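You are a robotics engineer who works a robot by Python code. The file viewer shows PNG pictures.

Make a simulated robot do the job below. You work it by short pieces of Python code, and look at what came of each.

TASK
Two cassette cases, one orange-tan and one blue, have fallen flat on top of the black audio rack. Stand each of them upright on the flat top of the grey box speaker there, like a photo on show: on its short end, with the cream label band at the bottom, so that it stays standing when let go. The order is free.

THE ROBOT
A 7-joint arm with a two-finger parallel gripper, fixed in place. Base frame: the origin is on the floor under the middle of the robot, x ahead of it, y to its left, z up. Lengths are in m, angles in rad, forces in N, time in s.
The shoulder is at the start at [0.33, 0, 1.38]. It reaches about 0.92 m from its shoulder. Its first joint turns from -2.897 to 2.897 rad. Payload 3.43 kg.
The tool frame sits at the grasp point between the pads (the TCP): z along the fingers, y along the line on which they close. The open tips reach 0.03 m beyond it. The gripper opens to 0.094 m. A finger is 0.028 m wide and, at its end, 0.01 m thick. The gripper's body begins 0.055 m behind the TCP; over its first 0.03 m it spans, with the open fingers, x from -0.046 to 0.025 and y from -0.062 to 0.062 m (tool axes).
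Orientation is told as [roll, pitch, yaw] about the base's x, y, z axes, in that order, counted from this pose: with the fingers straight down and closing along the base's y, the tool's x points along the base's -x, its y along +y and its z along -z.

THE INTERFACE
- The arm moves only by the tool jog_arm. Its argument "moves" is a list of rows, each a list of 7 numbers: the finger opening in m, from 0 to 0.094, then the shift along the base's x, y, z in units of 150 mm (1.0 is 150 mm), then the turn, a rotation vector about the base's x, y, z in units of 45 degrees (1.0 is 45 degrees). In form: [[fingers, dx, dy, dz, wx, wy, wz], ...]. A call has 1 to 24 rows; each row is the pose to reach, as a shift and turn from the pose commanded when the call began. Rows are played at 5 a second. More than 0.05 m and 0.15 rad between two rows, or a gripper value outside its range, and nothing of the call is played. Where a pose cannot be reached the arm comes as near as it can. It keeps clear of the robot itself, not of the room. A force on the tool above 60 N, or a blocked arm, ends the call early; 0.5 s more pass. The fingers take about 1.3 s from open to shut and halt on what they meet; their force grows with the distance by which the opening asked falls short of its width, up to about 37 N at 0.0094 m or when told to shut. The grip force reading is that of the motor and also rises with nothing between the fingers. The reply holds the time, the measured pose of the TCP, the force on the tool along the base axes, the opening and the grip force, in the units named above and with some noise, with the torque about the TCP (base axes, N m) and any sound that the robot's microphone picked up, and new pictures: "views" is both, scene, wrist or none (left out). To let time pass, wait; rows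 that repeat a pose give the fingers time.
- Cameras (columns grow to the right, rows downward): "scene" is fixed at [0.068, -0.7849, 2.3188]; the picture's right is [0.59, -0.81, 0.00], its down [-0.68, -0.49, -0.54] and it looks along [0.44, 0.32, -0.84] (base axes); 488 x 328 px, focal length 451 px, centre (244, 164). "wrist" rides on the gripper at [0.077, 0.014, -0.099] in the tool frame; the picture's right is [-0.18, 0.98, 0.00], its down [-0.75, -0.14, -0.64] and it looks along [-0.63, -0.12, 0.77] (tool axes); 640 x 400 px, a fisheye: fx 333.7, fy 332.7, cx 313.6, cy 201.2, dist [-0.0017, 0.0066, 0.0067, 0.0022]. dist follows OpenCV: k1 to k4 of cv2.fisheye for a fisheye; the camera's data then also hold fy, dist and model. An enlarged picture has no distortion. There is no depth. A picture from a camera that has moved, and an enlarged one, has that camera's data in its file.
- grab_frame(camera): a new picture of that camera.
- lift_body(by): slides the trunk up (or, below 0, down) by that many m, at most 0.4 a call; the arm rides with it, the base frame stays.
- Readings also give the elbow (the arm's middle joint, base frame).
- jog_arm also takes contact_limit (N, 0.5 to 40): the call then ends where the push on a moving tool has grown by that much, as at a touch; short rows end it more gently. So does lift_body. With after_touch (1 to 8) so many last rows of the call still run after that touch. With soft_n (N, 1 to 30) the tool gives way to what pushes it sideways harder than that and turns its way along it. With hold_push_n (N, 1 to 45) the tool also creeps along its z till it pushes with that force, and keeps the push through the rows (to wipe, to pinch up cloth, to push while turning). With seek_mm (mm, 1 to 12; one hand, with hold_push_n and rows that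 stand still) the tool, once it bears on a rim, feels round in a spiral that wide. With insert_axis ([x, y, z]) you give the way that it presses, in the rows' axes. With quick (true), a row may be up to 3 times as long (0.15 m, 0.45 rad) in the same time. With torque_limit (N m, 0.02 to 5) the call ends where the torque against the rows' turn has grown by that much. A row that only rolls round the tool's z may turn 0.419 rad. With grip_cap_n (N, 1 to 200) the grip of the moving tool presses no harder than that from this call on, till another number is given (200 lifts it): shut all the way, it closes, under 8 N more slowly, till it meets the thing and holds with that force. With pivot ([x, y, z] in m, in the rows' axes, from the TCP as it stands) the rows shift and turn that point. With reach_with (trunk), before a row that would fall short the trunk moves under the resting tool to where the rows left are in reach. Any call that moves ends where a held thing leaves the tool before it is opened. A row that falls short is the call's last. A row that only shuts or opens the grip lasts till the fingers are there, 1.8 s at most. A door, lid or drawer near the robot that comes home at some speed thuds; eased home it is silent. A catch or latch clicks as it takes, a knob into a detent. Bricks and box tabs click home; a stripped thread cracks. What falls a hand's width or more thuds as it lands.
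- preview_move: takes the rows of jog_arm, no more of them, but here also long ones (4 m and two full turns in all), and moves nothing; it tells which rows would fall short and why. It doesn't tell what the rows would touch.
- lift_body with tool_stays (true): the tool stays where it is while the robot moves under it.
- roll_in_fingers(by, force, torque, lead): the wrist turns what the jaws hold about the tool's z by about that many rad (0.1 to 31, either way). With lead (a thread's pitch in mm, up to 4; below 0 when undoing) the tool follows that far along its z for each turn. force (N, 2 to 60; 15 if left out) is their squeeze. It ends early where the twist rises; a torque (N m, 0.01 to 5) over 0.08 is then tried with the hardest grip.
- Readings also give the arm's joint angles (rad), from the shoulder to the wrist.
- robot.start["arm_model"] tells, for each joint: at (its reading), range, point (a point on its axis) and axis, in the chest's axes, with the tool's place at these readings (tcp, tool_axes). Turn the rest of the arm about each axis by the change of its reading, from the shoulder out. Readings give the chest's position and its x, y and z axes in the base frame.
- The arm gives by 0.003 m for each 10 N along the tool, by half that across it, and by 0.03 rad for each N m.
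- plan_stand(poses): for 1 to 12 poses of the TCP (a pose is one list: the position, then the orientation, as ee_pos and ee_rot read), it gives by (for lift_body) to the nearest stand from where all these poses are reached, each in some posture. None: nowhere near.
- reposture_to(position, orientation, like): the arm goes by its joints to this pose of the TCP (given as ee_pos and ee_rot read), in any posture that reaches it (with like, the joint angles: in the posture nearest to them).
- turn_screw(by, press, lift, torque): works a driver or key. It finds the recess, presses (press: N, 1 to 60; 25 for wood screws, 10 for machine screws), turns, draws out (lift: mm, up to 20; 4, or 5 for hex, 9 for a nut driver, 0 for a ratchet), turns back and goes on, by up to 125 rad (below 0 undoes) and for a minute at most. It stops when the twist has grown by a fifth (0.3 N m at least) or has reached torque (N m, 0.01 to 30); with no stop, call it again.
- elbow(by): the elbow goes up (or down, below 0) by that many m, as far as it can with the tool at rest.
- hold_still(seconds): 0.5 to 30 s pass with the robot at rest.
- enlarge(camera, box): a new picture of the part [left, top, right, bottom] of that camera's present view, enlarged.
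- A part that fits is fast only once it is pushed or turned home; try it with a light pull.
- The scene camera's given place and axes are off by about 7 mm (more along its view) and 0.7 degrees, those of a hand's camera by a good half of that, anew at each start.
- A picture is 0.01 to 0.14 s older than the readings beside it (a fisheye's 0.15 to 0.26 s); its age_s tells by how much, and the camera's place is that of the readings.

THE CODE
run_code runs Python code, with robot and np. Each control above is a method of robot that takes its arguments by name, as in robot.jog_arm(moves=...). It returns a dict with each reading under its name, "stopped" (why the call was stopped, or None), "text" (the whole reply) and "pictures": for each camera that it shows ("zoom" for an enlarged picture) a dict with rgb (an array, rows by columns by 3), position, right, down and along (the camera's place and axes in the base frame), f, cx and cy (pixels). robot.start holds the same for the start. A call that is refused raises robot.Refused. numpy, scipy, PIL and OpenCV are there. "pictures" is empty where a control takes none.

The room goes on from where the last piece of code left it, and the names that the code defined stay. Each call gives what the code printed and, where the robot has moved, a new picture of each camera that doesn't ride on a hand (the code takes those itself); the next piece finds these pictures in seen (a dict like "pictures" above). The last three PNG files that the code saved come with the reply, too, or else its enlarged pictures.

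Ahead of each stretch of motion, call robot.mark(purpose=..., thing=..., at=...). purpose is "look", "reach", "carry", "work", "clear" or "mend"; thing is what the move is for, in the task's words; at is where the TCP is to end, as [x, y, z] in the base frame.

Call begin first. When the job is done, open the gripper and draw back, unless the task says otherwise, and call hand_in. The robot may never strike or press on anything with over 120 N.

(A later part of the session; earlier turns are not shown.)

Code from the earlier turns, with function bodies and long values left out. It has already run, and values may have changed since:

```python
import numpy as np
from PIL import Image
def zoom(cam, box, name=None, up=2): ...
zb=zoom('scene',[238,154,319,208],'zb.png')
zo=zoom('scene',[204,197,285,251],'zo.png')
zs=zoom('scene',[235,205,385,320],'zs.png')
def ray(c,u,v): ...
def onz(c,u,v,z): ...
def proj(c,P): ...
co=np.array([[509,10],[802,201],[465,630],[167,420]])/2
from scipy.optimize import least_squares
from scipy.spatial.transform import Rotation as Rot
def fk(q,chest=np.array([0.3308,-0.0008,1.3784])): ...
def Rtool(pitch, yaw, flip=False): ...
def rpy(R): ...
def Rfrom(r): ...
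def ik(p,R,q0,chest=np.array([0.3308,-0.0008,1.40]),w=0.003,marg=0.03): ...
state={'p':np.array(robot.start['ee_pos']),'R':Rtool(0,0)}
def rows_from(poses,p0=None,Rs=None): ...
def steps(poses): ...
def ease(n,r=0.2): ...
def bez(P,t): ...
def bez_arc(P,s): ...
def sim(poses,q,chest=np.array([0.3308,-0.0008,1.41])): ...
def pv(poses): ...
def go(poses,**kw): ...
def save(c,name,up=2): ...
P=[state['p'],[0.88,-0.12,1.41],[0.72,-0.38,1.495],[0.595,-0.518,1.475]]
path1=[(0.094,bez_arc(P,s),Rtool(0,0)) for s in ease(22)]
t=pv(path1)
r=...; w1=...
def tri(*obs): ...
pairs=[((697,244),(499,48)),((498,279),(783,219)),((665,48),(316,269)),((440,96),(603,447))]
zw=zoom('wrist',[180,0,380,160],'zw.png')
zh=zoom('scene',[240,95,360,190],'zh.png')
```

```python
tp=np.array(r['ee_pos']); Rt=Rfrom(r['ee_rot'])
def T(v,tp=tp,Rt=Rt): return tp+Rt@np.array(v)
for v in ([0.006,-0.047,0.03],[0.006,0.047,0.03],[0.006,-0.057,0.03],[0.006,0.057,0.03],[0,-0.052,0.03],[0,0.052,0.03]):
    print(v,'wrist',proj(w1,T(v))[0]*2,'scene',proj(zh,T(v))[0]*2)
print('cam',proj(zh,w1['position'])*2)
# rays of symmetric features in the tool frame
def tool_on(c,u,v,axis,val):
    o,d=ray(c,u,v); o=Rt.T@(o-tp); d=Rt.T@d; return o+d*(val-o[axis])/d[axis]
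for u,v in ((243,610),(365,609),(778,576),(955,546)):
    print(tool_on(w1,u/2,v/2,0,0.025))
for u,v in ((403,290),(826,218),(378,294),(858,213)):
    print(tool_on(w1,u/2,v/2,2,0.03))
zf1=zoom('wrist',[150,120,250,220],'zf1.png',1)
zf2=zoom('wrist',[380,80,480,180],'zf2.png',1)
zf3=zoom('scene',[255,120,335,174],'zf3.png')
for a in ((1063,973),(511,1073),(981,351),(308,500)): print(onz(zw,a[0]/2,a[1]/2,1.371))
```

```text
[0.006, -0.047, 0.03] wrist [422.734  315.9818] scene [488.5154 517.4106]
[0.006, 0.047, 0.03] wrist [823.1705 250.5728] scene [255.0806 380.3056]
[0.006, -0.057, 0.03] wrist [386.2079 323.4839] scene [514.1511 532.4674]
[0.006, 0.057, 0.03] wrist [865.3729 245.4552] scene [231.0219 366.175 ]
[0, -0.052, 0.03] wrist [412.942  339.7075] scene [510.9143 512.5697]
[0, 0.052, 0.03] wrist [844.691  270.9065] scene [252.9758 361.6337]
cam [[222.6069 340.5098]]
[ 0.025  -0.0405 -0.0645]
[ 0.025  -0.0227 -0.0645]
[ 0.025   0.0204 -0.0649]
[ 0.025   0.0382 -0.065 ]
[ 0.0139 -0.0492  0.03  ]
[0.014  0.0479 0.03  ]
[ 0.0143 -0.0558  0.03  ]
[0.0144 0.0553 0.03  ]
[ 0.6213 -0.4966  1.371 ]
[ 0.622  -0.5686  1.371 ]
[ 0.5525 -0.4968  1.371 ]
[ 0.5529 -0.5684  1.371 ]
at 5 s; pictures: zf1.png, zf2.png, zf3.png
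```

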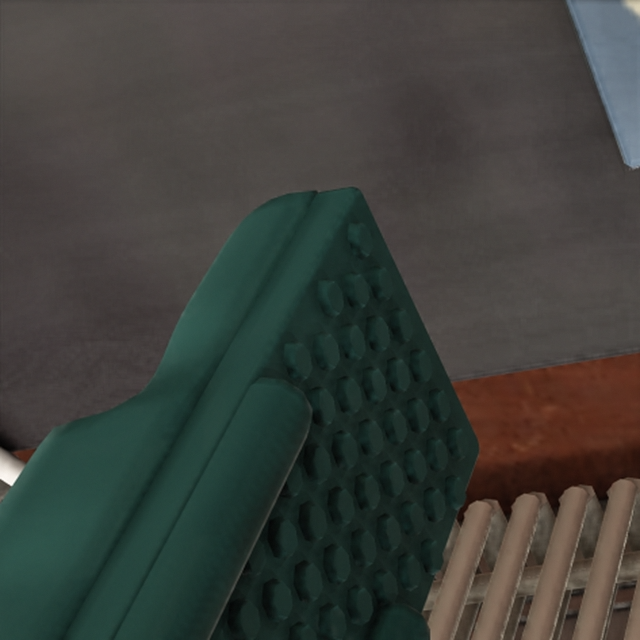

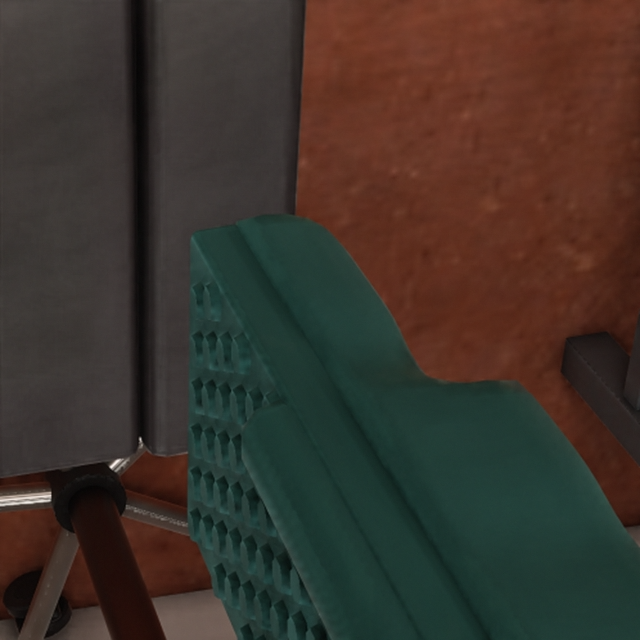

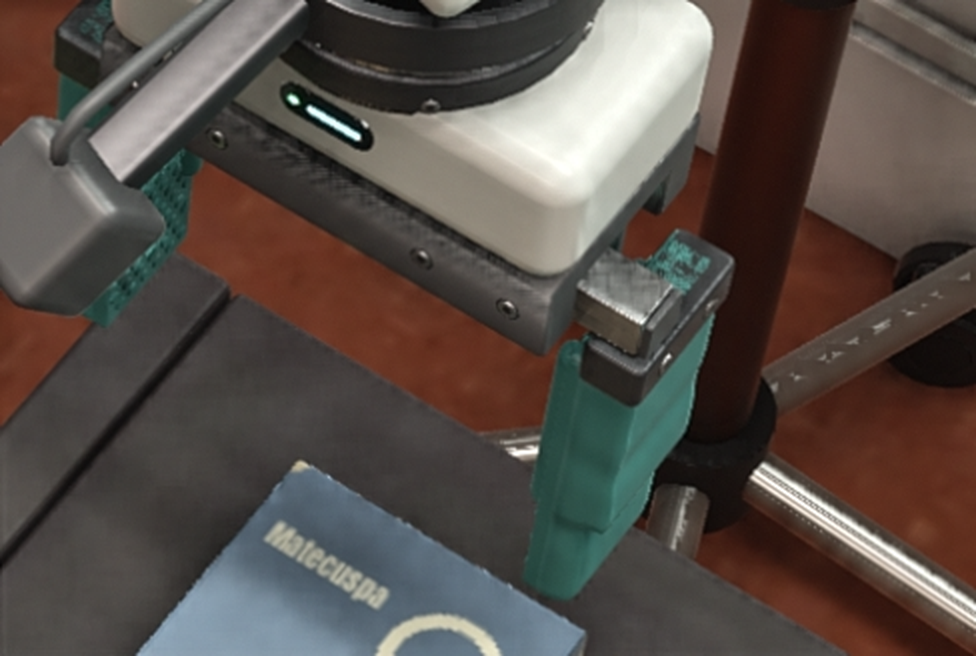

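```python
def adj(c,d,frameR=None):
    c=dict(c); dp=d[:3]; dr=d[3:6]
    if frameR is not None: dp=frameR@dp; dr=frameR@dr
    Rm=Rot.from_rotvec(dr).as_matrix(); c['position']=np.array(c['position'])+dp
    for k in ('right','down','along'): c[k]=Rm@np.array(c[k])
    return c
def casepts(x,y,yaw,h,w,l,band):
    c,s=np.cos(yaw),np.sin(yaw); L=np.array([[l/2,w/2],[l/2,-w/2],[-l/2,-w/2],[-l/2,w/2],[l/2-band,w/2],[l/2-band,-w/2]])
    return np.c_[x+c*L[:,0]-s*L[:,1],y+s*L[:,0]+c*L[:,1],np.full(6,h)]
def res(v):
    ds,dw=v[:6],v[6:12]; x,y,yaw,h,w,l,band=v[12:19]; xo,yo,yawo=v[19:22]; s1,s2,sz=v[22:25]
    out=[ds[:3]/0.006,ds[3:]/0.008,dw[:3]/0.003,dw[3:]/0.005]
    B=casepts(x,y,yaw,h,w,l,band); O=casepts(xo,yo,yawo,h,w,l,band)
    def add(c,P,uv,sig): out.append(((proj(c,P)-np.array(uv))/sig).ravel())
    add(adj(zb,ds),B,np.array([[499,48],[783,219],[485,600],[193,415],[316,269],[603,447]])/2,1.2)
    add(adj(zo,ds),O[:4],co,1.2)
    add(adj(zw,dw,Rt),B[[0,1,4,5]],np.array([(1063,973),(511,1073),(981,351),(308,500)])/2,1.2)
    F=np.array([T(q) for q in ([0.014,-0.048,0.03],[0.014,0.048,0.03],[0.025,-s2,sz],[0.025,-s1,sz],[0.025,s1,sz],[0.025,s2,sz])])
    add(adj(zf3,ds),F[:5],np.array([(524,580),(104,327),(507,308),(421,258),(218,137)])/2,2.0)
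    add(adj(w1,dw,Rt),F,np.array([(403,290),(826,218),(243,610),(365,609),(778,576),(955,546)])/2,1.5)
    return np.concatenate(out)
v0=np.r_[np.zeros(12),0.567,-0.532,0,1.372,0.07,0.109,0.067,0.426,-0.532,0,0.0215,0.0393,-0.0647]
sol=least_squares(res,v0,x_scale=0.01); v=sol.x
print(v[:6],v[6:12],v[12:19],v[19:22],v[22:]); print(np.abs(sol.fun).max(), np.sqrt(np.diag(np.linalg.inv(sol.jac.T@sol.jac)))[12:22])
ds,dw=v[:6],v[6:12]
h0=v[15]-0.017
zsA=adj(zs,ds)
Bl=onz(zsA,272/2,543/2,h0); Br=onz(zsA,615/2,538/2,h0); print(Bl,Br,np.linalg.norm(Bl-Br))
print('back bottom',onz(adj(w1,dw,Rt),55/2,64/2,h0))
for H in (1.47,1.49,1.51,1.53):
    S=np.array([onz(zsA,u/2,vv/2,H) for u,vv in ((271,65),(647,59),(687,385),(283,390))]); print(H,S[:,:2].ravel(),S.mean(0),[round(np.linalg.norm(S[i]-S[(i+1)%4]),4) for i in range(4)])
zk=zoom('wrist',[0,0,100,100],'zk.png',1)
zs2=zoom('scene',[262,255,362,322],'zs2.png')
```

```text
[-0.001  -0.0002 -0.0033 -0.0111  0.0038  0.0073] [-0.0004  0.0011  0.0008  0.0024 -0.0009  0.0007] [ 0.5641 -0.5308  0.0031  1.3782  0.0691  0.1081  0.0663] [ 0.4243 -0.5309 -0.0007] [ 0.0214  0.0391 -0.0642]
1.3865634734366896 [0.0007 0.0004 0.004  0.0015 0.0004 0.0007 0.0005 0.0009 0.0008 0.0055]
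[ 0.3212 -0.6792  1.3612] [ 0.3982 -0.7802  1.3612] 0.1270153830286094
back bottom [ 0.4861 -0.719   1.3612]
1.47 [ 0.4343 -0.5932  0.5179 -0.7018  0.4197 -0.7741  0.3368 -0.6652] [ 0.4272 -0.6836  1.47  ] [np.float64(0.1371), np.float64(0.122), np.float64(0.1369), np.float64(0.1212)]
1.49 [ 0.4256 -0.5978  0.5072 -0.7038  0.4113 -0.7744  0.3304 -0.668 ] [ 0.4186 -0.686   1.49  ] [np.float64(0.1338), np.float64(0.1191), np.float64(0.1337), np.float64(0.1183)]
1.51 [ 0.4169 -0.6023  0.4966 -0.7058  0.403  -0.7747  0.324  -0.6708] [ 0.4101 -0.6884  1.51  ] [np.float64(0.1306), np.float64(0.1162), np.float64(0.1304), np.float64(0.1154)]
1.53 [ 0.4082 -0.6068  0.4859 -0.7077  0.3947 -0.7749  0.3176 -0.6737] [ 0.4016 -0.6908  1.53  ] [np.float64(0.1273), np.float64(0.1133), np.float64(0.1272), np.float64(0.1126)]
at 5 s; pictures: zk.png, zs2.png
```

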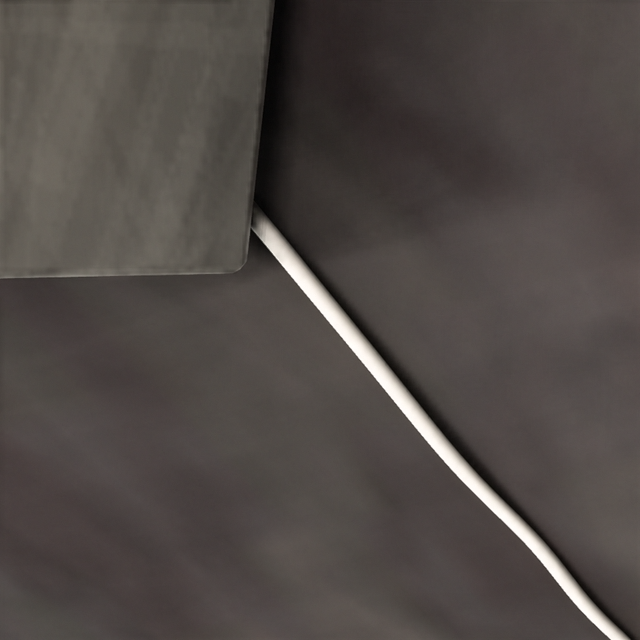

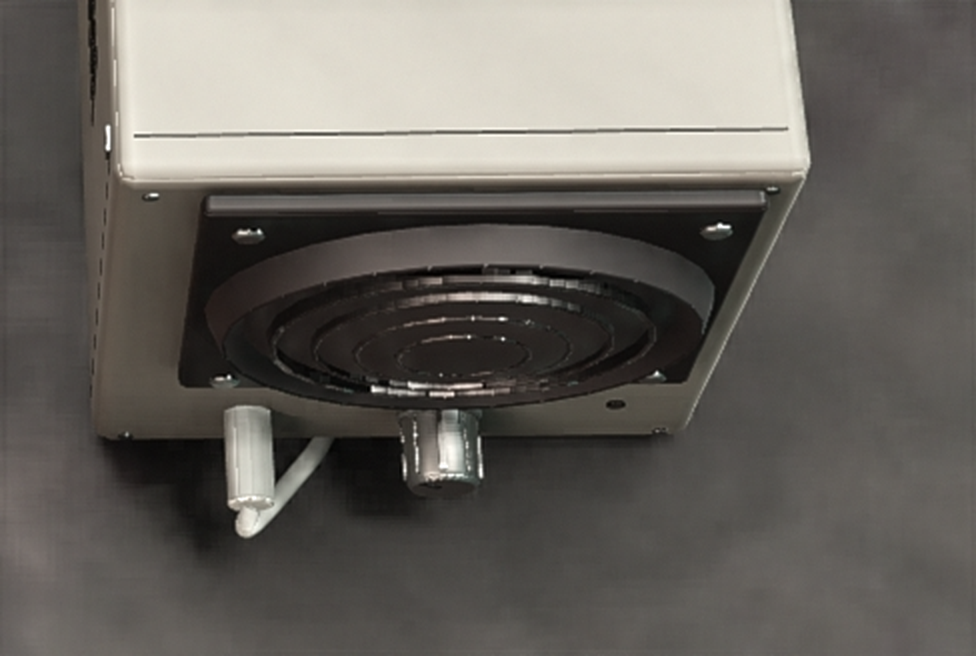

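```python
zt=zoom('scene',[262,208,352,284],'zt.png',3)
print(zt['f'],zt['cx'],zt['cy'])
```

```text
1944.6 -27.9 -189.9
at 5 s; pictures: zt.png
```

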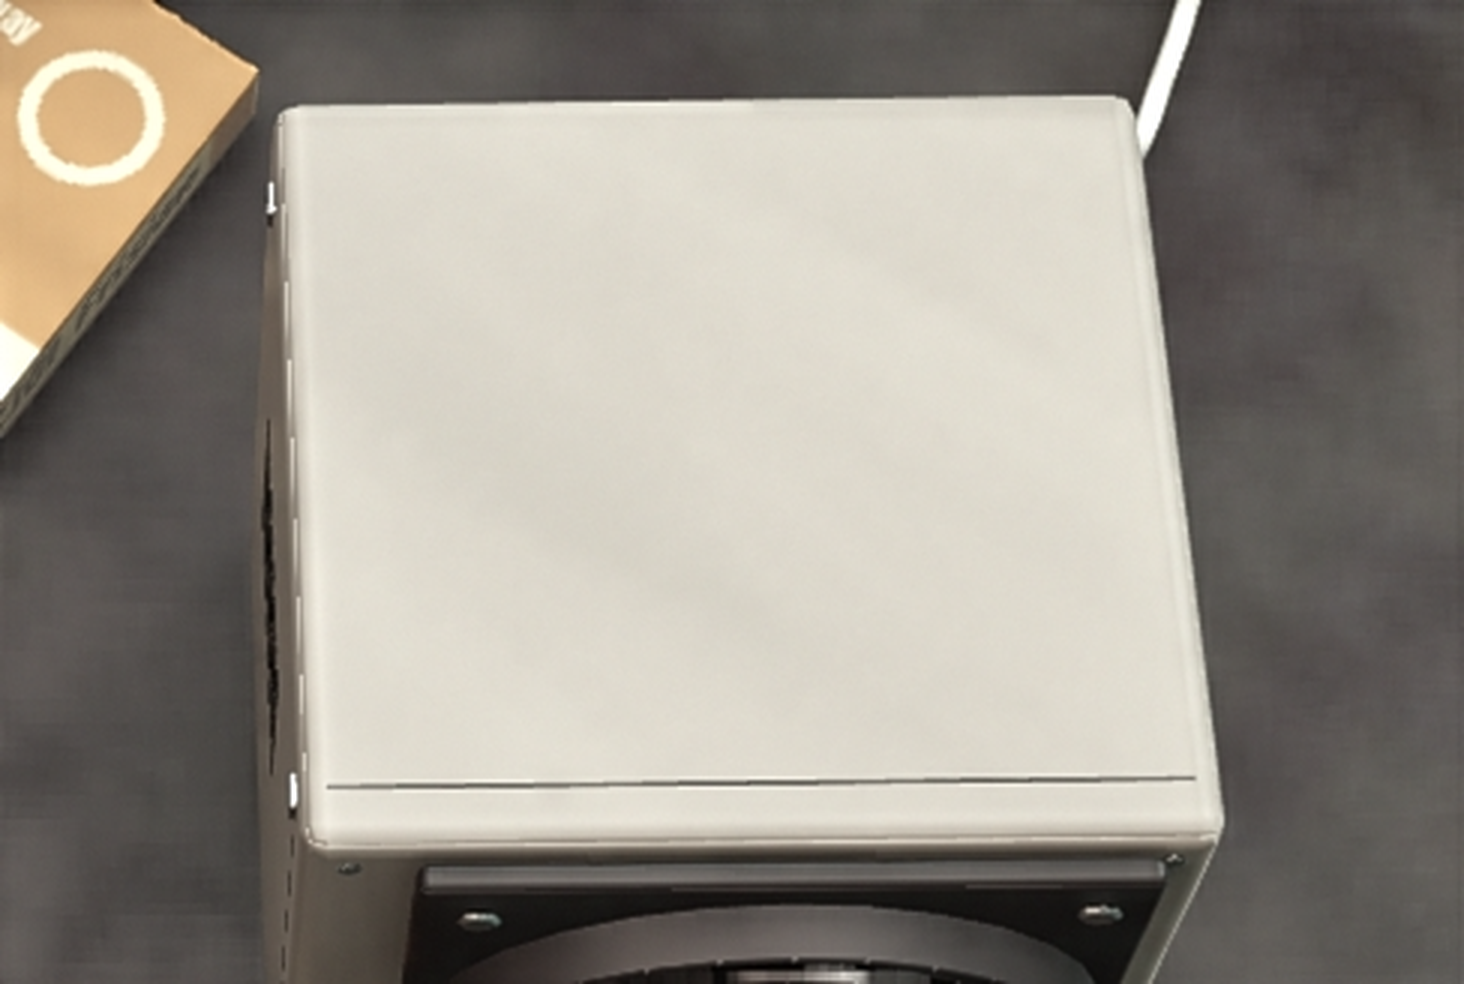

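```python
ztA=adj(zt,ds); zs2A=adj(zs2,ds); zkA=adj(zk,dw,Rt)
def box(b):
    c=b[:3]; R=Rot.from_euler('xyz',b[3:6]).as_matrix(); return lambda q: c+np.array(q)@R.T
# local: x = along the width (away from robot), y = toward the back, z up, origin at the top centre
def resb(b,free=True):
    f=box(b); W,D,H,sx,sz1,sz2,px,pz,py=b[6:15]; out=[]
    def add(c,P,uv,sig): out.append(((proj(c,f(P))-np.array(uv))/sig).ravel())
    add(ztA,[[-W/2,D/2,0],[W/2,D/2,0],[W/2,-D/2,0],[-W/2,-D/2,0]],np.array([(280,106),(1133,95),(1225,838),(306,850)])/3,2.0)
    add(zs2A,[[-sx,-D/2,sz1],[sx,-D/2,sz1],[-sx,-D/2,sz2],[sx,-D/2,sz2]],np.array([(151,197),(771,189),(125,436),(658,431)])/2,0.8)
    add(zs2A,[[-px,-D/2-py,pz+px],[px,-D/2-py,pz+px],[-px,-D/2-py,pz-px],[px,-D/2-py,pz-px]],np.array([(248,236),(717,231),(224,381),(655,377)])/2,1.5)
    add(zs2A,[[-W/2,-D/2,-H],[W/2,-D/2,-H]],np.array([(94,440),(683,434)])/2,2.0)
    add(zkA,[[W/2,D/2,-H]],[(243,274)],5.0)
    # point on the back right vertical edge in the wrist view
    e=proj(zkA,f([[W/2,D/2,-H],[W/2,D/2,-H+0.03]])); d=(e[1]-e[0]);d/=np.linalg.norm(d); q=np.array([0,278])-e[0]; out.append([(d[0]*q[1]-d[1]*q[0])/3])
    out.append([(f([0,0,-H])[2]-1.364)/0.004,(sz1+0.005)/0.002,(py-0.003)/0.002])
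    if not free: out.append(b[3:5]/1e-4)
    return np.concatenate(out)
b0=np.array([0.404,-0.69,1.525,0,0,-0.92,0.128,0.114,0.16,0.058,-0.005,-0.155,0.045,-0.06,0.003])
for free in (False,True):
    s=least_squares(resb,b0,args=(free,),x_scale=0.01); print(free,s.cost,s.x,np.degrees(s.x[3:6])); print(np.sqrt(np.diag(np.linalg.inv(s.jac.T@s.jac)))[:6])
bs=s.x
```

```text
False 164.01312012542024 [ 0.4022 -0.6924  1.5292 -0.     -0.0001 -0.9215  0.1274  0.1154  0.1587
  0.0573 -0.0061 -0.1568  0.0425 -0.0354  0.0116] [ -0.0023  -0.0048 -52.7985]
[0.0003 0.0002 0.0012 0.0001 0.0001 0.0021]
True 22.933752568171354 [ 0.4014 -0.6911  1.5299 -0.0077 -0.0294 -0.9311  0.1266  0.1142  0.1634
  0.0571 -0.0069 -0.1598  0.0421 -0.0291  0.0145] [ -0.44    -1.6846 -53.3467]
[0.0007 0.0003 0.0018 0.0049 0.0025 0.0023]
at 5 s; pictures: none, as the robot has not moved
```

```python
A=-15
gb=np.array([0.590,-0.5312,1.396])
P=[state['p'],[0.596,-0.531,1.45],[0.594,-0.5312,1.425],gb]
ss=ease(9,0.3)
path=[(0.094,bez_arc(P,s),Rtool(A*np.clip((s-0.1)/0.75,0,1),0)) for s in ss]
t=pv(path); print(t, steps(path))
if t.startswith('every'):
    robot.mark(purpose='reach',thing='blue cassette case',at=gb.tolist())
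    r=go(path,views='none')
    w2=robot.grab_frame(camera='wrist')['pictures']['wrist']; save(w2,'w2.png')
    z3=zoom('scene',[235,125,335,210],'z3.png')
```

```text
every row is in reach (np.float64(0.012409537472429597), 0.05332950492205032)
time_s: 7.0
ee_pos: [0.5891, -0.5305, 1.3953]
ee_rot: [0.001, 0.263, 0.001]
contact_force: [0.1, -0.4, 0.5]
moment: [0.01, -0.04, -0.01]
finger_gap: 0.094
finger_force: 0.1
joint angles: [1.585, 1.95, -1.506, 1.255, 1.834, -1.993, -0.312]
elbow: [0.3637, -0.3445, 1.5194]
joints allow a turn about the tool's z of: [2.094, -2.618]
trunk travel left (down, up): [-0.575, 0.035]
chest position: [0.3296, -0.0003, 1.3813]
chest axes: [[1.0, 0.0, -0.0001], [0.0, 1.0, 0.0001], [0.0001, -0.0001, 1.0]]
at 7 s; pictures: scene, w2.png, z3.png
```

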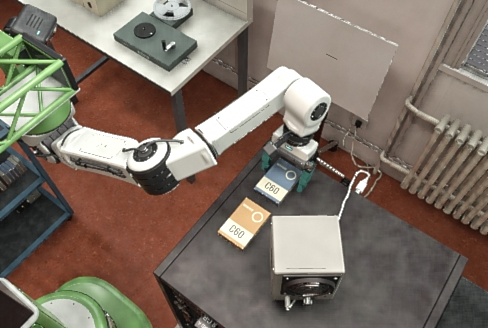

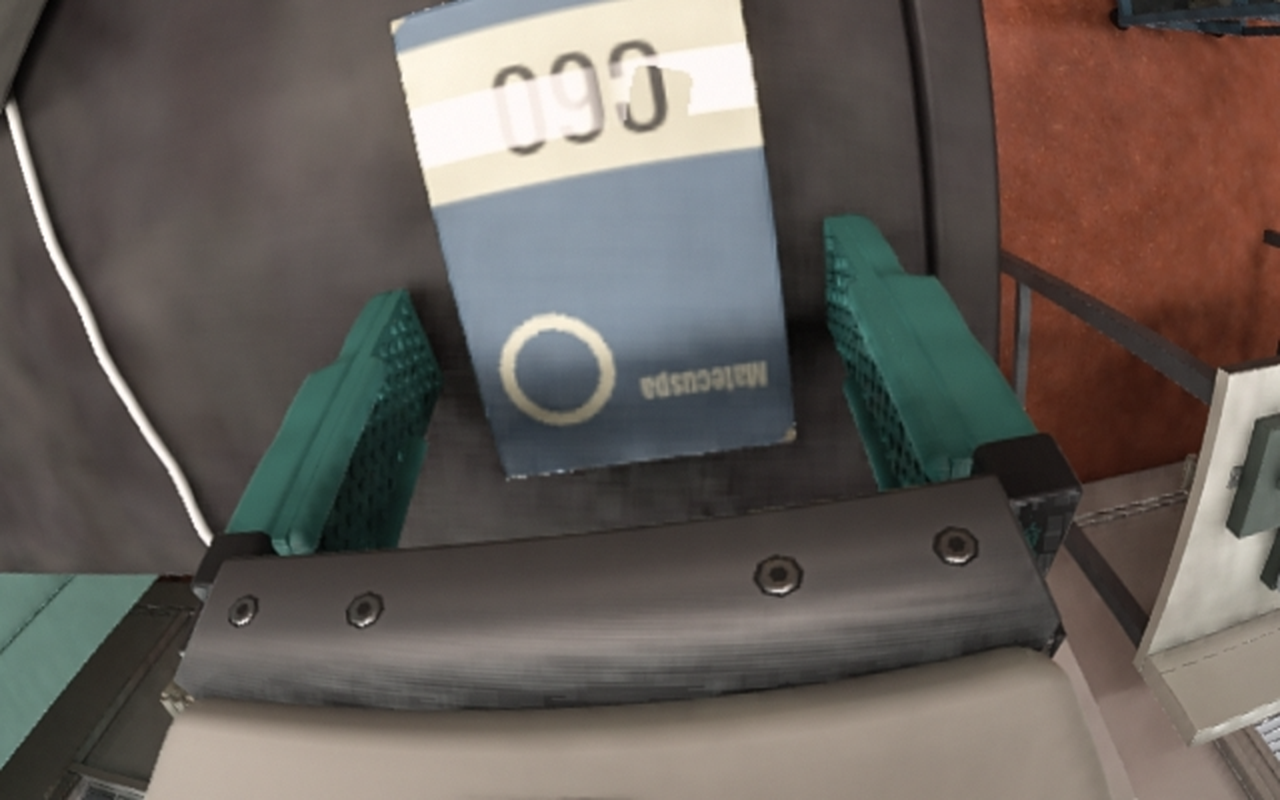

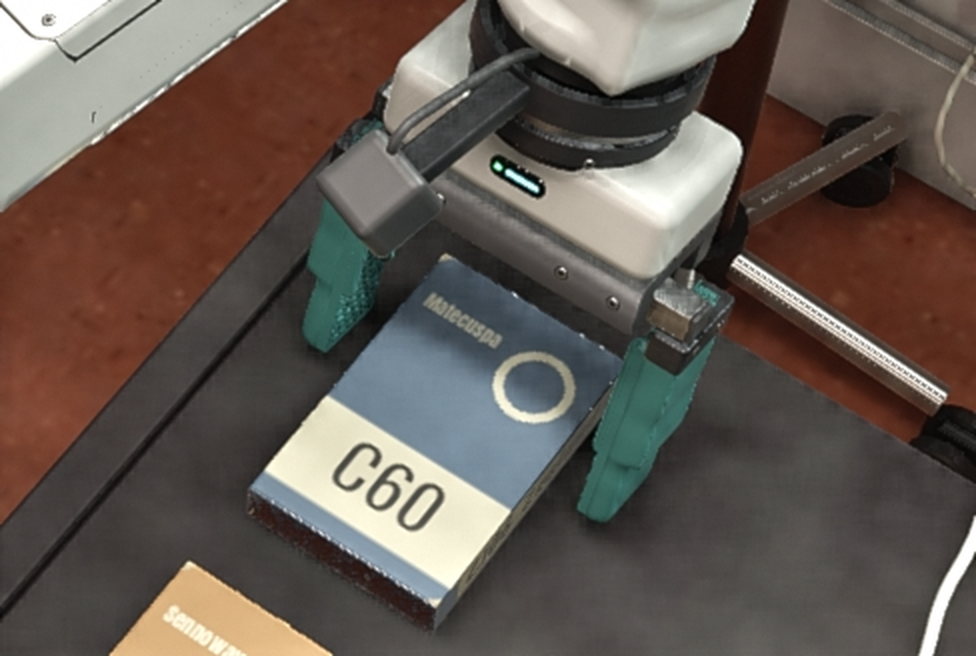

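```python
R2=Rfrom(r['ee_rot']); w2A=adj(w2,dw,R2); zwA=adj(zw,dw,Rt)
p2=[(795,439),(507,480),(763,146),(433,207)]; p1=[(1063,973),(511,1073),(981,351),(308,500)]
X=[]
for a,b in zip(p2,p1):
    x,e=tri((w2A,a[0]/2,a[1]/2),(zwA,b[0]/2,b[1]/2)); print(x,e); X.append(x)
for h in (1.374,1.376,1.378):
    Y=np.array([onz(w2A,a[0]/2,a[1]/2,h) for a in p2+[(391,21)]]); print(h,Y[:,:2].ravel(),np.linalg.norm(Y[0]-Y[1]),np.linalg.norm(Y[2]-Y[3]),np.linalg.norm(Y[1]-Y[4]))
```

```text
[ 0.6234 -0.4957  1.3661] [0.0005, 0.0005]
[ 0.6267 -0.5712  1.3615] [0.0004, 0.0004]
[ 0.5512 -0.4968  1.3776] [0.0007, 0.0007]
[ 0.5504 -0.5621  1.3868] [0.0003, 0.0003]
1.374 [ 0.6184 -0.4966  0.6193 -0.5669  0.551  -0.4968  0.5512 -0.5666  0.5094
 -0.5667] 0.07032296763800822 0.06982453539629116 0.1098806870908714
1.376 [ 0.6172 -0.4968  0.6181 -0.5661  0.5508 -0.497   0.5511 -0.5658  0.5098
 -0.5659] 0.069293339925419 0.06880220543671434 0.10827187841417434
1.378 [ 0.6161 -0.4971  0.617  -0.5654  0.5507 -0.4973  0.5509 -0.5651  0.5103
 -0.5652] 0.06826371221282958 0.06777987547713733 0.10666306973747729
at 7 s; pictures: none, as the robot has not moved
```

```python
gb2=np.array([0.590,-0.5318,1.394])
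robot.mark(purpose='reach',thing='blue cassette case',at=gb2.tolist())
r=go([(0.08,gb2,Rtool(A,0)),(0.0,gb2,Rtool(A,0))],grip_cap_n=22,views='none')
w3=robot.grab_frame(camera='wrist')['pictures']['wrist']; save(w3,'w3.png')
rg=r
```

```text
time_s: 8.5
ee_pos: [0.591, -0.5312, 1.3937]
ee_rot: [0.001, 0.263, 0.001]
contact_force: [-0.7, 0.5, 1.1]
moment: [0.03, -0.04, -0.01]
finger_gap: 0.0694
finger_force: 21.2
joint angles: [1.581, 1.946, -1.508, 1.253, 1.831, -1.993, -0.312]
elbow: [0.3677, -0.3473, 1.5176]
joints allow a turn about the tool's z of: [2.269, -2.618]
trunk travel left (down, up): [-0.575, 0.035]
chest position: [0.3296, -0.0002, 1.3813]
chest axes: [[1.0, 0.0, -0.0001], [0.0, 1.0, 0.0001], [0.0001, -0.0001, 1.0]]
at 9 s; pictures: scene, w3.png
```

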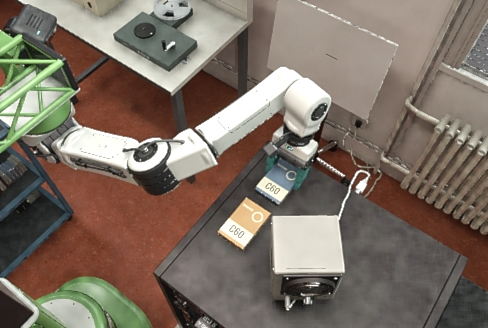

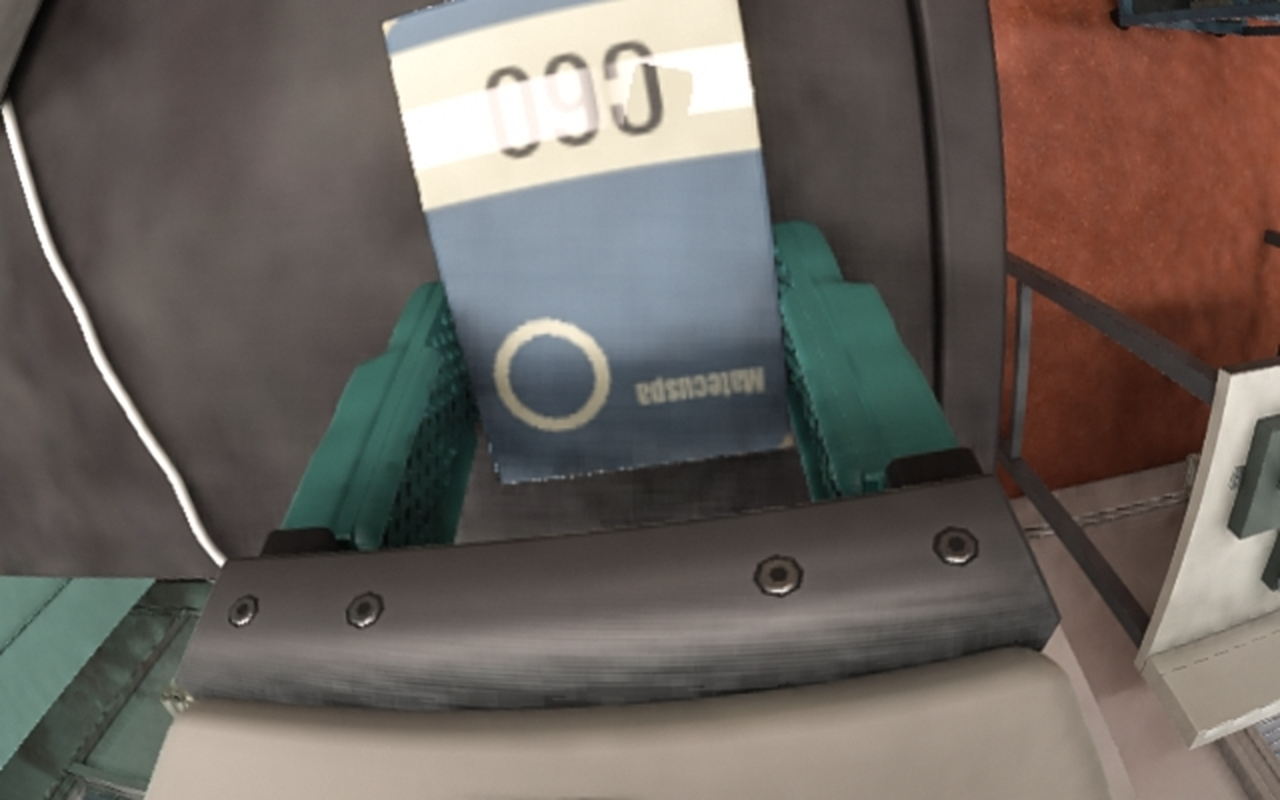

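```python
SC=np.array([0.4014,-0.6911,1.53]); YAW=-53.3
U=np.array([np.cos(np.radians(YAW)),np.sin(np.radians(YAW)),0]); V=np.array([-U[1],U[0],0])
def grid(lo,hi,n=5): return np.array(np.meshgrid(*[np.linspace(a,b,n) for a,b in zip(lo,hi)])).reshape(3,-1).T
def dbox(Pw,c,half,yaw=0):
    q=(Pw-c)@Rot.from_euler('z',yaw,degrees=True).as_matrix(); d=np.abs(q)-half
    return (np.linalg.norm(np.maximum(d,0),axis=1)+np.minimum(d.max(1),0)).min()
OBS={'spk':(SC-[0,0,0.085],np.array([0.064,0.058,0.086]),YAW),'rack':(np.array([0.435,-0.71,0.679]),np.array([0.225,0.27,0.679]),0),'orange':(np.array([0.424,-0.5315,1.3665]),np.array([0.0545,0.035,0.0085]),0)}
HAND=np.r_[grid([-0.046,-0.065,-0.11],[0.028,0.065,-0.055],7),grid([0.058,-0.006,-0.135],[0.10,0.034,-0.085]),grid([-0.05,-0.05,-0.26],[0.05,0.05,-0.11],7)]
def fingers(g): return np.r_[grid([-0.014,g/2,-0.055],[0.014,g/2+0.015,0.03]),grid([-0.014,-g/2-0.015,-0.055],[0.014,-g/2,0.03])]
def clear(poses,held=None,gap=None):
    for g,p,R in poses:
        H=np.r_[HAND,fingers(gap or g)]@R.T+p
        s=' '.join(f"{k}:{dbox(H,*o):.3f}"+(f"/{dbox(held@R.T+p,*o):.3f}" if held is not None else '') for k,o in OBS.items())
        print(np.round(p,3),s)
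Rg=Rtool(A,0)
caseT=(grid([0.5096,-0.5668,1.358],[0.6186,-0.4968,1.375],7)-gb2)@Rg
botT=Rg.T@(np.array([0.5096,-0.5318,1.3665])-gb2)
PITCH=A+91.2; Rp=Rtool(PITCH,YAW)
tgt=SC+0.028*U+0.007*V+[0,0,0.0008]
pp=tgt-Rp@botT; print(pp)
pre=pp+[0,0,0.016]
def sm(x): x=np.clip(x,0,1); return x*x*(3-2*x)
P=[gb2,gb2+[0,0,0.13],[0.53,-0.55,1.66],pre+[0.01,0.02,0.07],pre]
ss=ease(24,0.2)
def prof(s,a,b):
    x=np.clip((s-a)/(b-a),0,1); return 0.5*x+0.5*sm(x)
carry=[(0.0,bez_arc(P,s),Rtool(A+(PITCH-A)*prof(s,0.03,0.95),YAW*prof(s,0.06,0.95))) for s in ss]
print(steps(carry),pv(carry+[(0.0,pp,Rp)][:0])); clear(carry,caseT,0.07)
_=sim(carry,np.array(rg['joint angles']),np.array([0.33,0,1.381]))
```

```text
[ 0.4063 -0.686   1.6106]
(np.float64(0.021454120044096393), 0.1284212068270474) every row is in reach
[ 0.59  -0.532  1.397] spk:0.125/0.103 rack:0.006/0.003 orange:0.090/0.031
[ 0.59  -0.532  1.403] spk:0.125/0.103 rack:0.012/0.009 orange:0.090/0.031
[ 0.589 -0.532  1.415] spk:0.123/0.103 rack:0.025/0.020 orange:0.091/0.031
[ 0.588 -0.533  1.433] spk:0.118/0.102 rack:0.043/0.034 orange:0.095/0.035
[ 0.585 -0.534  1.454] spk:0.114/0.102 rack:0.065/0.050 orange:0.101/0.045
[ 0.581 -0.536  1.475] spk:0.111/0.100 rack:0.087/0.065 orange:0.110/0.056
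[ 0.576 -0.538  1.496] spk:0.108/0.098 rack:0.107/0.080 orange:0.120/0.068
[ 0.57  -0.542  1.516] spk:0.101/0.096 rack:0.127/0.094 orange:0.132/0.081
[ 0.562 -0.546  1.536] spk:0.097/0.092 rack:0.145/0.108 orange:0.146/0.094
[ 0.554 -0.552  1.555] spk:0.096/0.087 rack:0.164/0.122 orange:0.160/0.107
[ 0.544 -0.558  1.573] spk:0.093/0.081 rack:0.182/0.135 orange:0.175/0.120
[ 0.534 -0.566  1.59 ] spk:0.084/0.073 rack:0.199/0.148 orange:0.190/0.133
[ 0.522 -0.574  1.606] spk:0.078/0.063 rack:0.215/0.162 orange:0.205/0.146
[ 0.509 -0.584  1.62 ] spk:0.076/0.052 rack:0.231/0.174 orange:0.221/0.159
[ 0.496 -0.595  1.632] spk:0.078/0.042 rack:0.244/0.186 orange:0.233/0.172
[ 0.482 -0.608  1.643] spk:0.084/0.034 rack:0.250/0.197 orange:0.233/0.184
[ 0.467 -0.621  1.651] spk:0.094/0.034 rack:0.246/0.207 orange:0.229/0.195
[ 0.452 -0.635  1.656] spk:0.096/0.040 rack:0.242/0.213 orange:0.225/0.205
[ 0.437 -0.65   1.658] spk:0.086/0.044 rack:0.234/0.217 orange:0.217/0.213
[ 0.423 -0.665  1.654] spk:0.073/0.041 rack:0.223/0.214 orange:0.206/0.218
[ 0.413 -0.677  1.644] spk:0.060/0.033 rack:0.210/0.206 orange:0.193/0.217
[ 0.408 -0.683  1.635] spk:0.052/0.024 rack:0.200/0.197 orange:0.183/0.212
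[ 0.407 -0.685  1.629] spk:0.049/0.018 rack:0.194/0.191 orange:0.178/0.208
[ 0.406 -0.686  1.627] spk:0.047/0.016 rack:0.192/0.189 orange:0.175/0.207
[ 0.59  -0.532  1.397] [ 1.58  1.96 -1.53  1.25  1.85 -1.98 -0.32] 0.0 [ 0.364 -0.342  1.525]
[ 0.59  -0.532  1.403] [ 1.57  1.98 -1.54  1.23  1.87 -1.98 -0.33] 0.0 [ 0.366 -0.34   1.53 ]
[ 0.589 -0.532  1.415] [ 1.57  2.   -1.54  1.21  1.88 -1.98 -0.35] 0.0 [ 0.366 -0.337  1.537]
[ 0.588 -0.533  1.433] [ 1.58  2.02 -1.51  1.18  1.9  -1.98 -0.34] 0.0 [ 0.362 -0.334  1.544]
[ 0.585 -0.534  1.454] [ 1.6   2.04 -1.47  1.15  1.93 -1.96 -0.33] 0.0 [ 0.356 -0.33   1.553]
[ 0.581 -0.536  1.475] [ 1.63  2.06 -1.42  1.13  1.96 -1.94 -0.3 ] 0.0 [ 0.347 -0.327  1.561]
[ 0.576 -0.538  1.496] [ 1.67  2.08 -1.38  1.12  1.98 -1.91 -0.27] 0.0 [ 0.335 -0.323  1.568]
[ 0.57  -0.542  1.516] [ 1.71  2.09 -1.33  1.12  2.   -1.86 -0.23] 0.0 [ 0.32  -0.319  1.574]
[ 0.562 -0.546  1.536] [ 1.77  2.1  -1.28  1.13  2.02 -1.8  -0.19] 0.0 [ 0.303 -0.315  1.579]
[ 0.554 -0.552  1.555] [ 1.83  2.11 -1.23  1.15  2.03 -1.73 -0.14] 0.0 [ 0.283 -0.311  1.583]
[ 0.544 -0.558  1.573] [ 1.9   2.11 -1.18  1.19  2.03 -1.64 -0.08] 0.0 [ 0.262 -0.306  1.584]
[ 0.534 -0.566  1.59 ] [ 1.97  2.1  -1.14  1.23  2.02 -1.55 -0.03] 0.0 [ 0.241 -0.3    1.584]
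[ 0.522 -0.574  1.606] [ 2.03  2.09 -1.1   1.28  2.   -1.45  0.03] 0.0 [ 0.22  -0.295  1.581]
[ 0.509 -0.584  1.62 ] [ 2.1   2.08 -1.07  1.34  1.96 -1.35  0.08] 0.0 [ 0.2   -0.29   1.577]
[ 0.496 -0.595  1.632] [ 2.15  2.06 -1.05  1.39  1.91 -1.24  0.14] 0.0 [ 0.182 -0.284  1.572]
[ 0.482 -0.608  1.643] [ 2.2   2.04 -1.04  1.43  1.85 -1.14  0.19] 0.0 [ 0.167 -0.28   1.566]
[ 0.467 -0.621  1.651] [ 2.24  2.02 -1.05  1.47  1.78 -1.05  0.25] 0.0 [ 0.153 -0.277  1.559]
[ 0.452 -0.635  1.656] [ 2.27  1.99 -1.06  1.49  1.7  -0.96  0.29] 0.0 [ 0.143 -0.275  1.55 ]
[ 0.437 -0.65   1.658] [ 2.29  1.97 -1.07  1.51  1.62 -0.87  0.34] 0.0 [ 0.134 -0.275  1.541]
[ 0.423 -0.665  1.654] [ 2.3   1.93 -1.09  1.52  1.54 -0.8   0.38] 0.0 [ 0.127 -0.276  1.529]
[ 0.413 -0.677  1.644] [ 2.31  1.9  -1.12  1.54  1.47 -0.74  0.42] 0.0 [ 0.121 -0.278  1.516]
[ 0.408 -0.683  1.635] [ 2.31  1.88 -1.13  1.53  1.46 -0.73  0.4 ] 0.0 [ 0.119 -0.28   1.51 ]
[ 0.407 -0.685  1.629] [ 2.32  1.87 -1.13  1.54  1.46 -0.73  0.4 ] 0.0 [ 0.118 -0.28   1.506]
[ 0.406 -0.686  1.627] [ 2.32  1.87 -1.13  1.54  1.45 -0.72  0.4 ] 0.0 [ 0.117 -0.281  1.505]
at 9 s; pictures: scene
```

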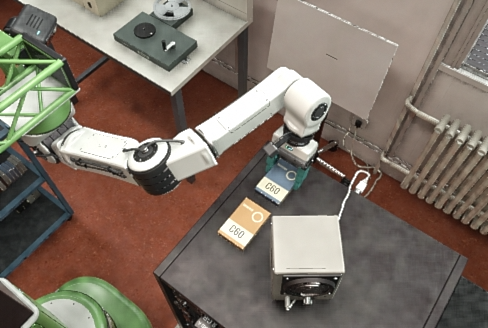

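```python
robot.mark(purpose='carry',thing='blue cassette case',at=pp.tolist())
r=go(carry,views='none')
w4=robot.grab_frame(camera='wrist')['pictures']['wrist']; save(w4,'w4.png')
z4=zoom('scene',[215,165,375,295],'z4.png',3)
```

```text
time_s: 13.7
ee_pos: [0.4059, -0.6857, 1.6271]
ee_rot: [0.003, -1.332, -0.932]
contact_force: [0.1, 0.0, -0.6]
moment: [0.01, 0.04, 0.01]
finger_gap: 0.0694
finger_force: 21.0
joint angles: [2.168, 1.667, -0.855, 1.524, 1.248, -1.012, 0.314]
elbow: [0.1487, -0.3182, 1.4361]
joints allow a turn about the tool's z of: [4.014, -3.316]
trunk travel left (down, up): [-0.575, 0.035]
chest position: [0.3296, -0.0002, 1.3792]
chest axes: [[1.0, 0.0, -0.0001], [0.0, 1.0, 0.0002], [0.0001, -0.0002, 1.0]]
at 14 s; pictures: scene, w4.png, z4.png
```

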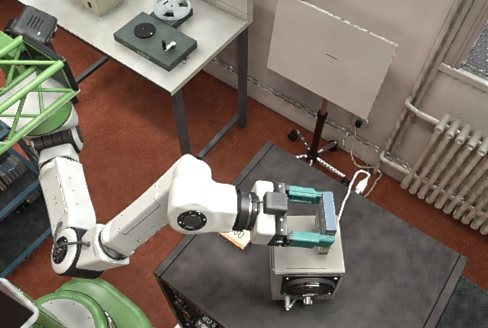

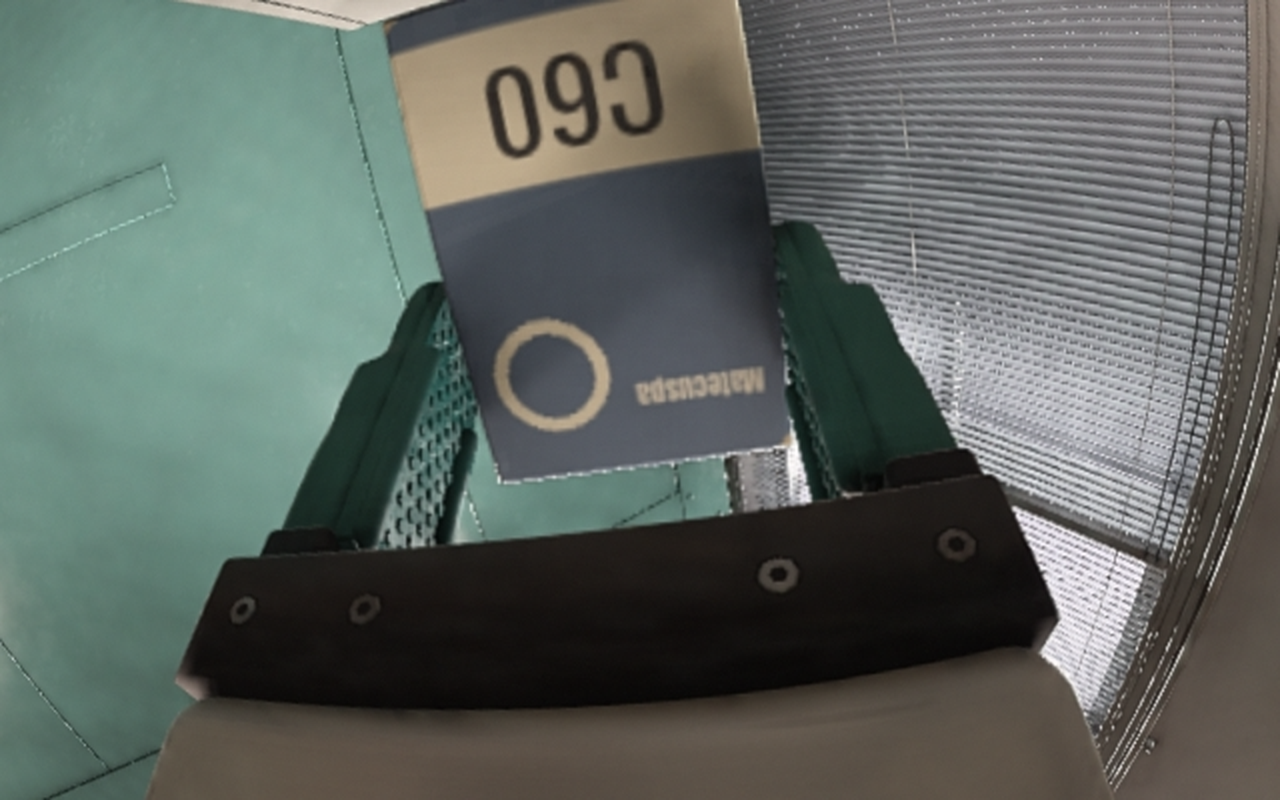

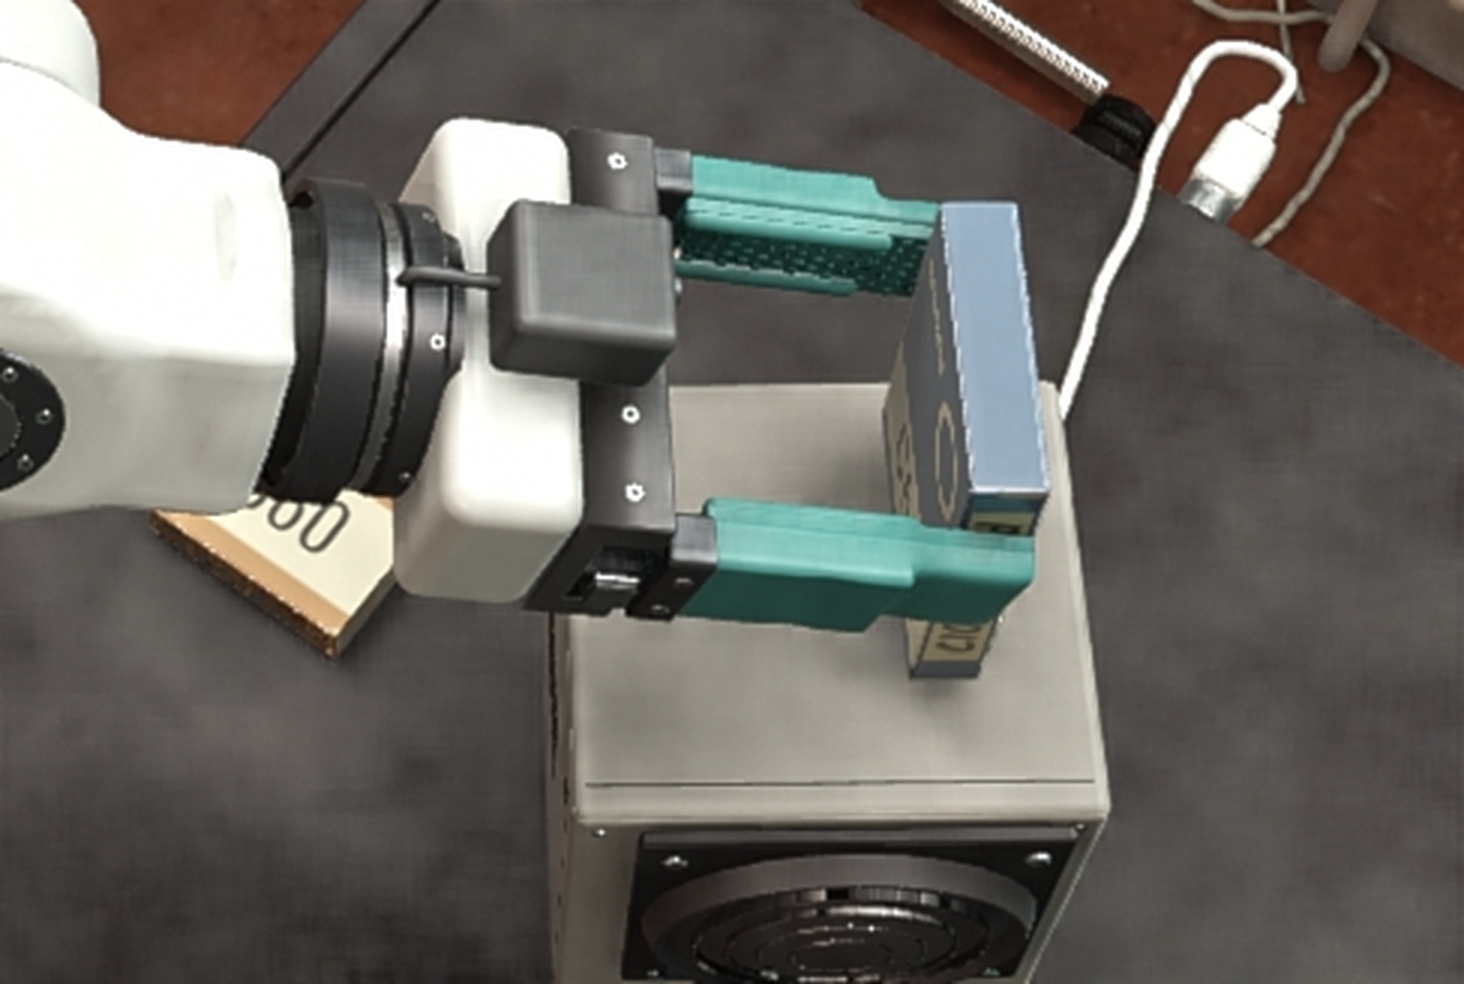

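```python
z4A=adj(z4,ds)
cornT=(grid([0.5096,-0.5668,1.358],[0.6186,-0.4968,1.375],2)-gb2)@Rg
Cw=cornT@Rfrom(r['ee_rot']).T+np.array(r['ee_pos'])
print(np.c_[Cw,proj(z4A,Cw)*3])
b=Cw[Cw[:,2]<1.6].copy(); b[:,2]=1.531; print(proj(z4A,b)*3)
print(proj(z4A,box(bs)([[-.0633,.057,0],[.0633,.057,0],[.0633,-.057,0],[-.0633,-.057,0]]))*3)
```

```text
[[   0.4006   -0.7369    1.5475  995.6519  676.5371]
 [   0.3904   -0.7233    1.5471  923.8058  677.3909]
 [   0.399    -0.735     1.6565 1070.664   486.2517]
 [   0.3888   -0.7214    1.6561  989.5724  487.2622]
 [   0.4566   -0.695     1.5476  965.0505  407.9091]
 [   0.4465   -0.6814    1.5472  896.3977  408.7814]
 [   0.4551   -0.6931    1.6565 1032.593   194.3075]
 [   0.4449   -0.6795    1.6562  955.5464  195.3365]]
[[984.1738 701.7257]
 [913.7869 701.9738]
 [954.5386 436.4388]
 [887.2225 436.6291]]
[[ 557.3367  388.6081]
 [1055.2797  381.7404]
 [1111.7768  816.7584]
 [ 575.5248  823.0008]]
at 14 s; pictures: none, as the robot has not moved
```

```python
p0=state['p'].copy()
dz=[0.004,0.008,0.0105]+list(np.arange(0.012,0.0251,0.001))
down=[(0.0,p0+0.003*U*min(1,(i+1)/3)-[0,0,d],Rp) for i,d in enumerate(dz)]
robot.mark(purpose='carry',thing='blue cassette case',at=(pp+0.003*U).tolist())
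r=go(down,contact_limit=2.0,views='none')
w5=robot.grab_frame(camera='wrist')['pictures']['wrist']; save(w5,'w5.png')
z5=zoom('scene',[275,180,365,290],'z5.png',3)
```

```text
!! state from readings
time_s: 15.2
ee_pos: [0.4066, -0.6892, 1.6163]
ee_rot: [-0.007, -1.332, -0.924]
contact_force: [-0.4, 0.3, 1.5]
moment: [-0.08, 0.01, -0.02]
finger_gap: 0.0694
finger_force: 21.1
joint angles: [2.166, 1.644, -0.862, 1.538, 1.225, -1.005, 0.318]
elbow: [0.1469, -0.3246, 1.4308]
joints allow a turn about the tool's z of: [4.014, -3.316]
trunk travel left (down, up): [-0.573, 0.037]
chest position: [0.3295, -0.0001, 1.3792]
chest axes: [[1.0, 0.0, 0.0], [0.0, 1.0, 0.0001], [0.0, -0.0001, 1.0]]
stopped in row 5: the force on the tool changed by as much as was asked; the commanded pose now lies on the row's line, as far along as the tool got
at 15 s; pictures: scene, w5.png, z5.png
```

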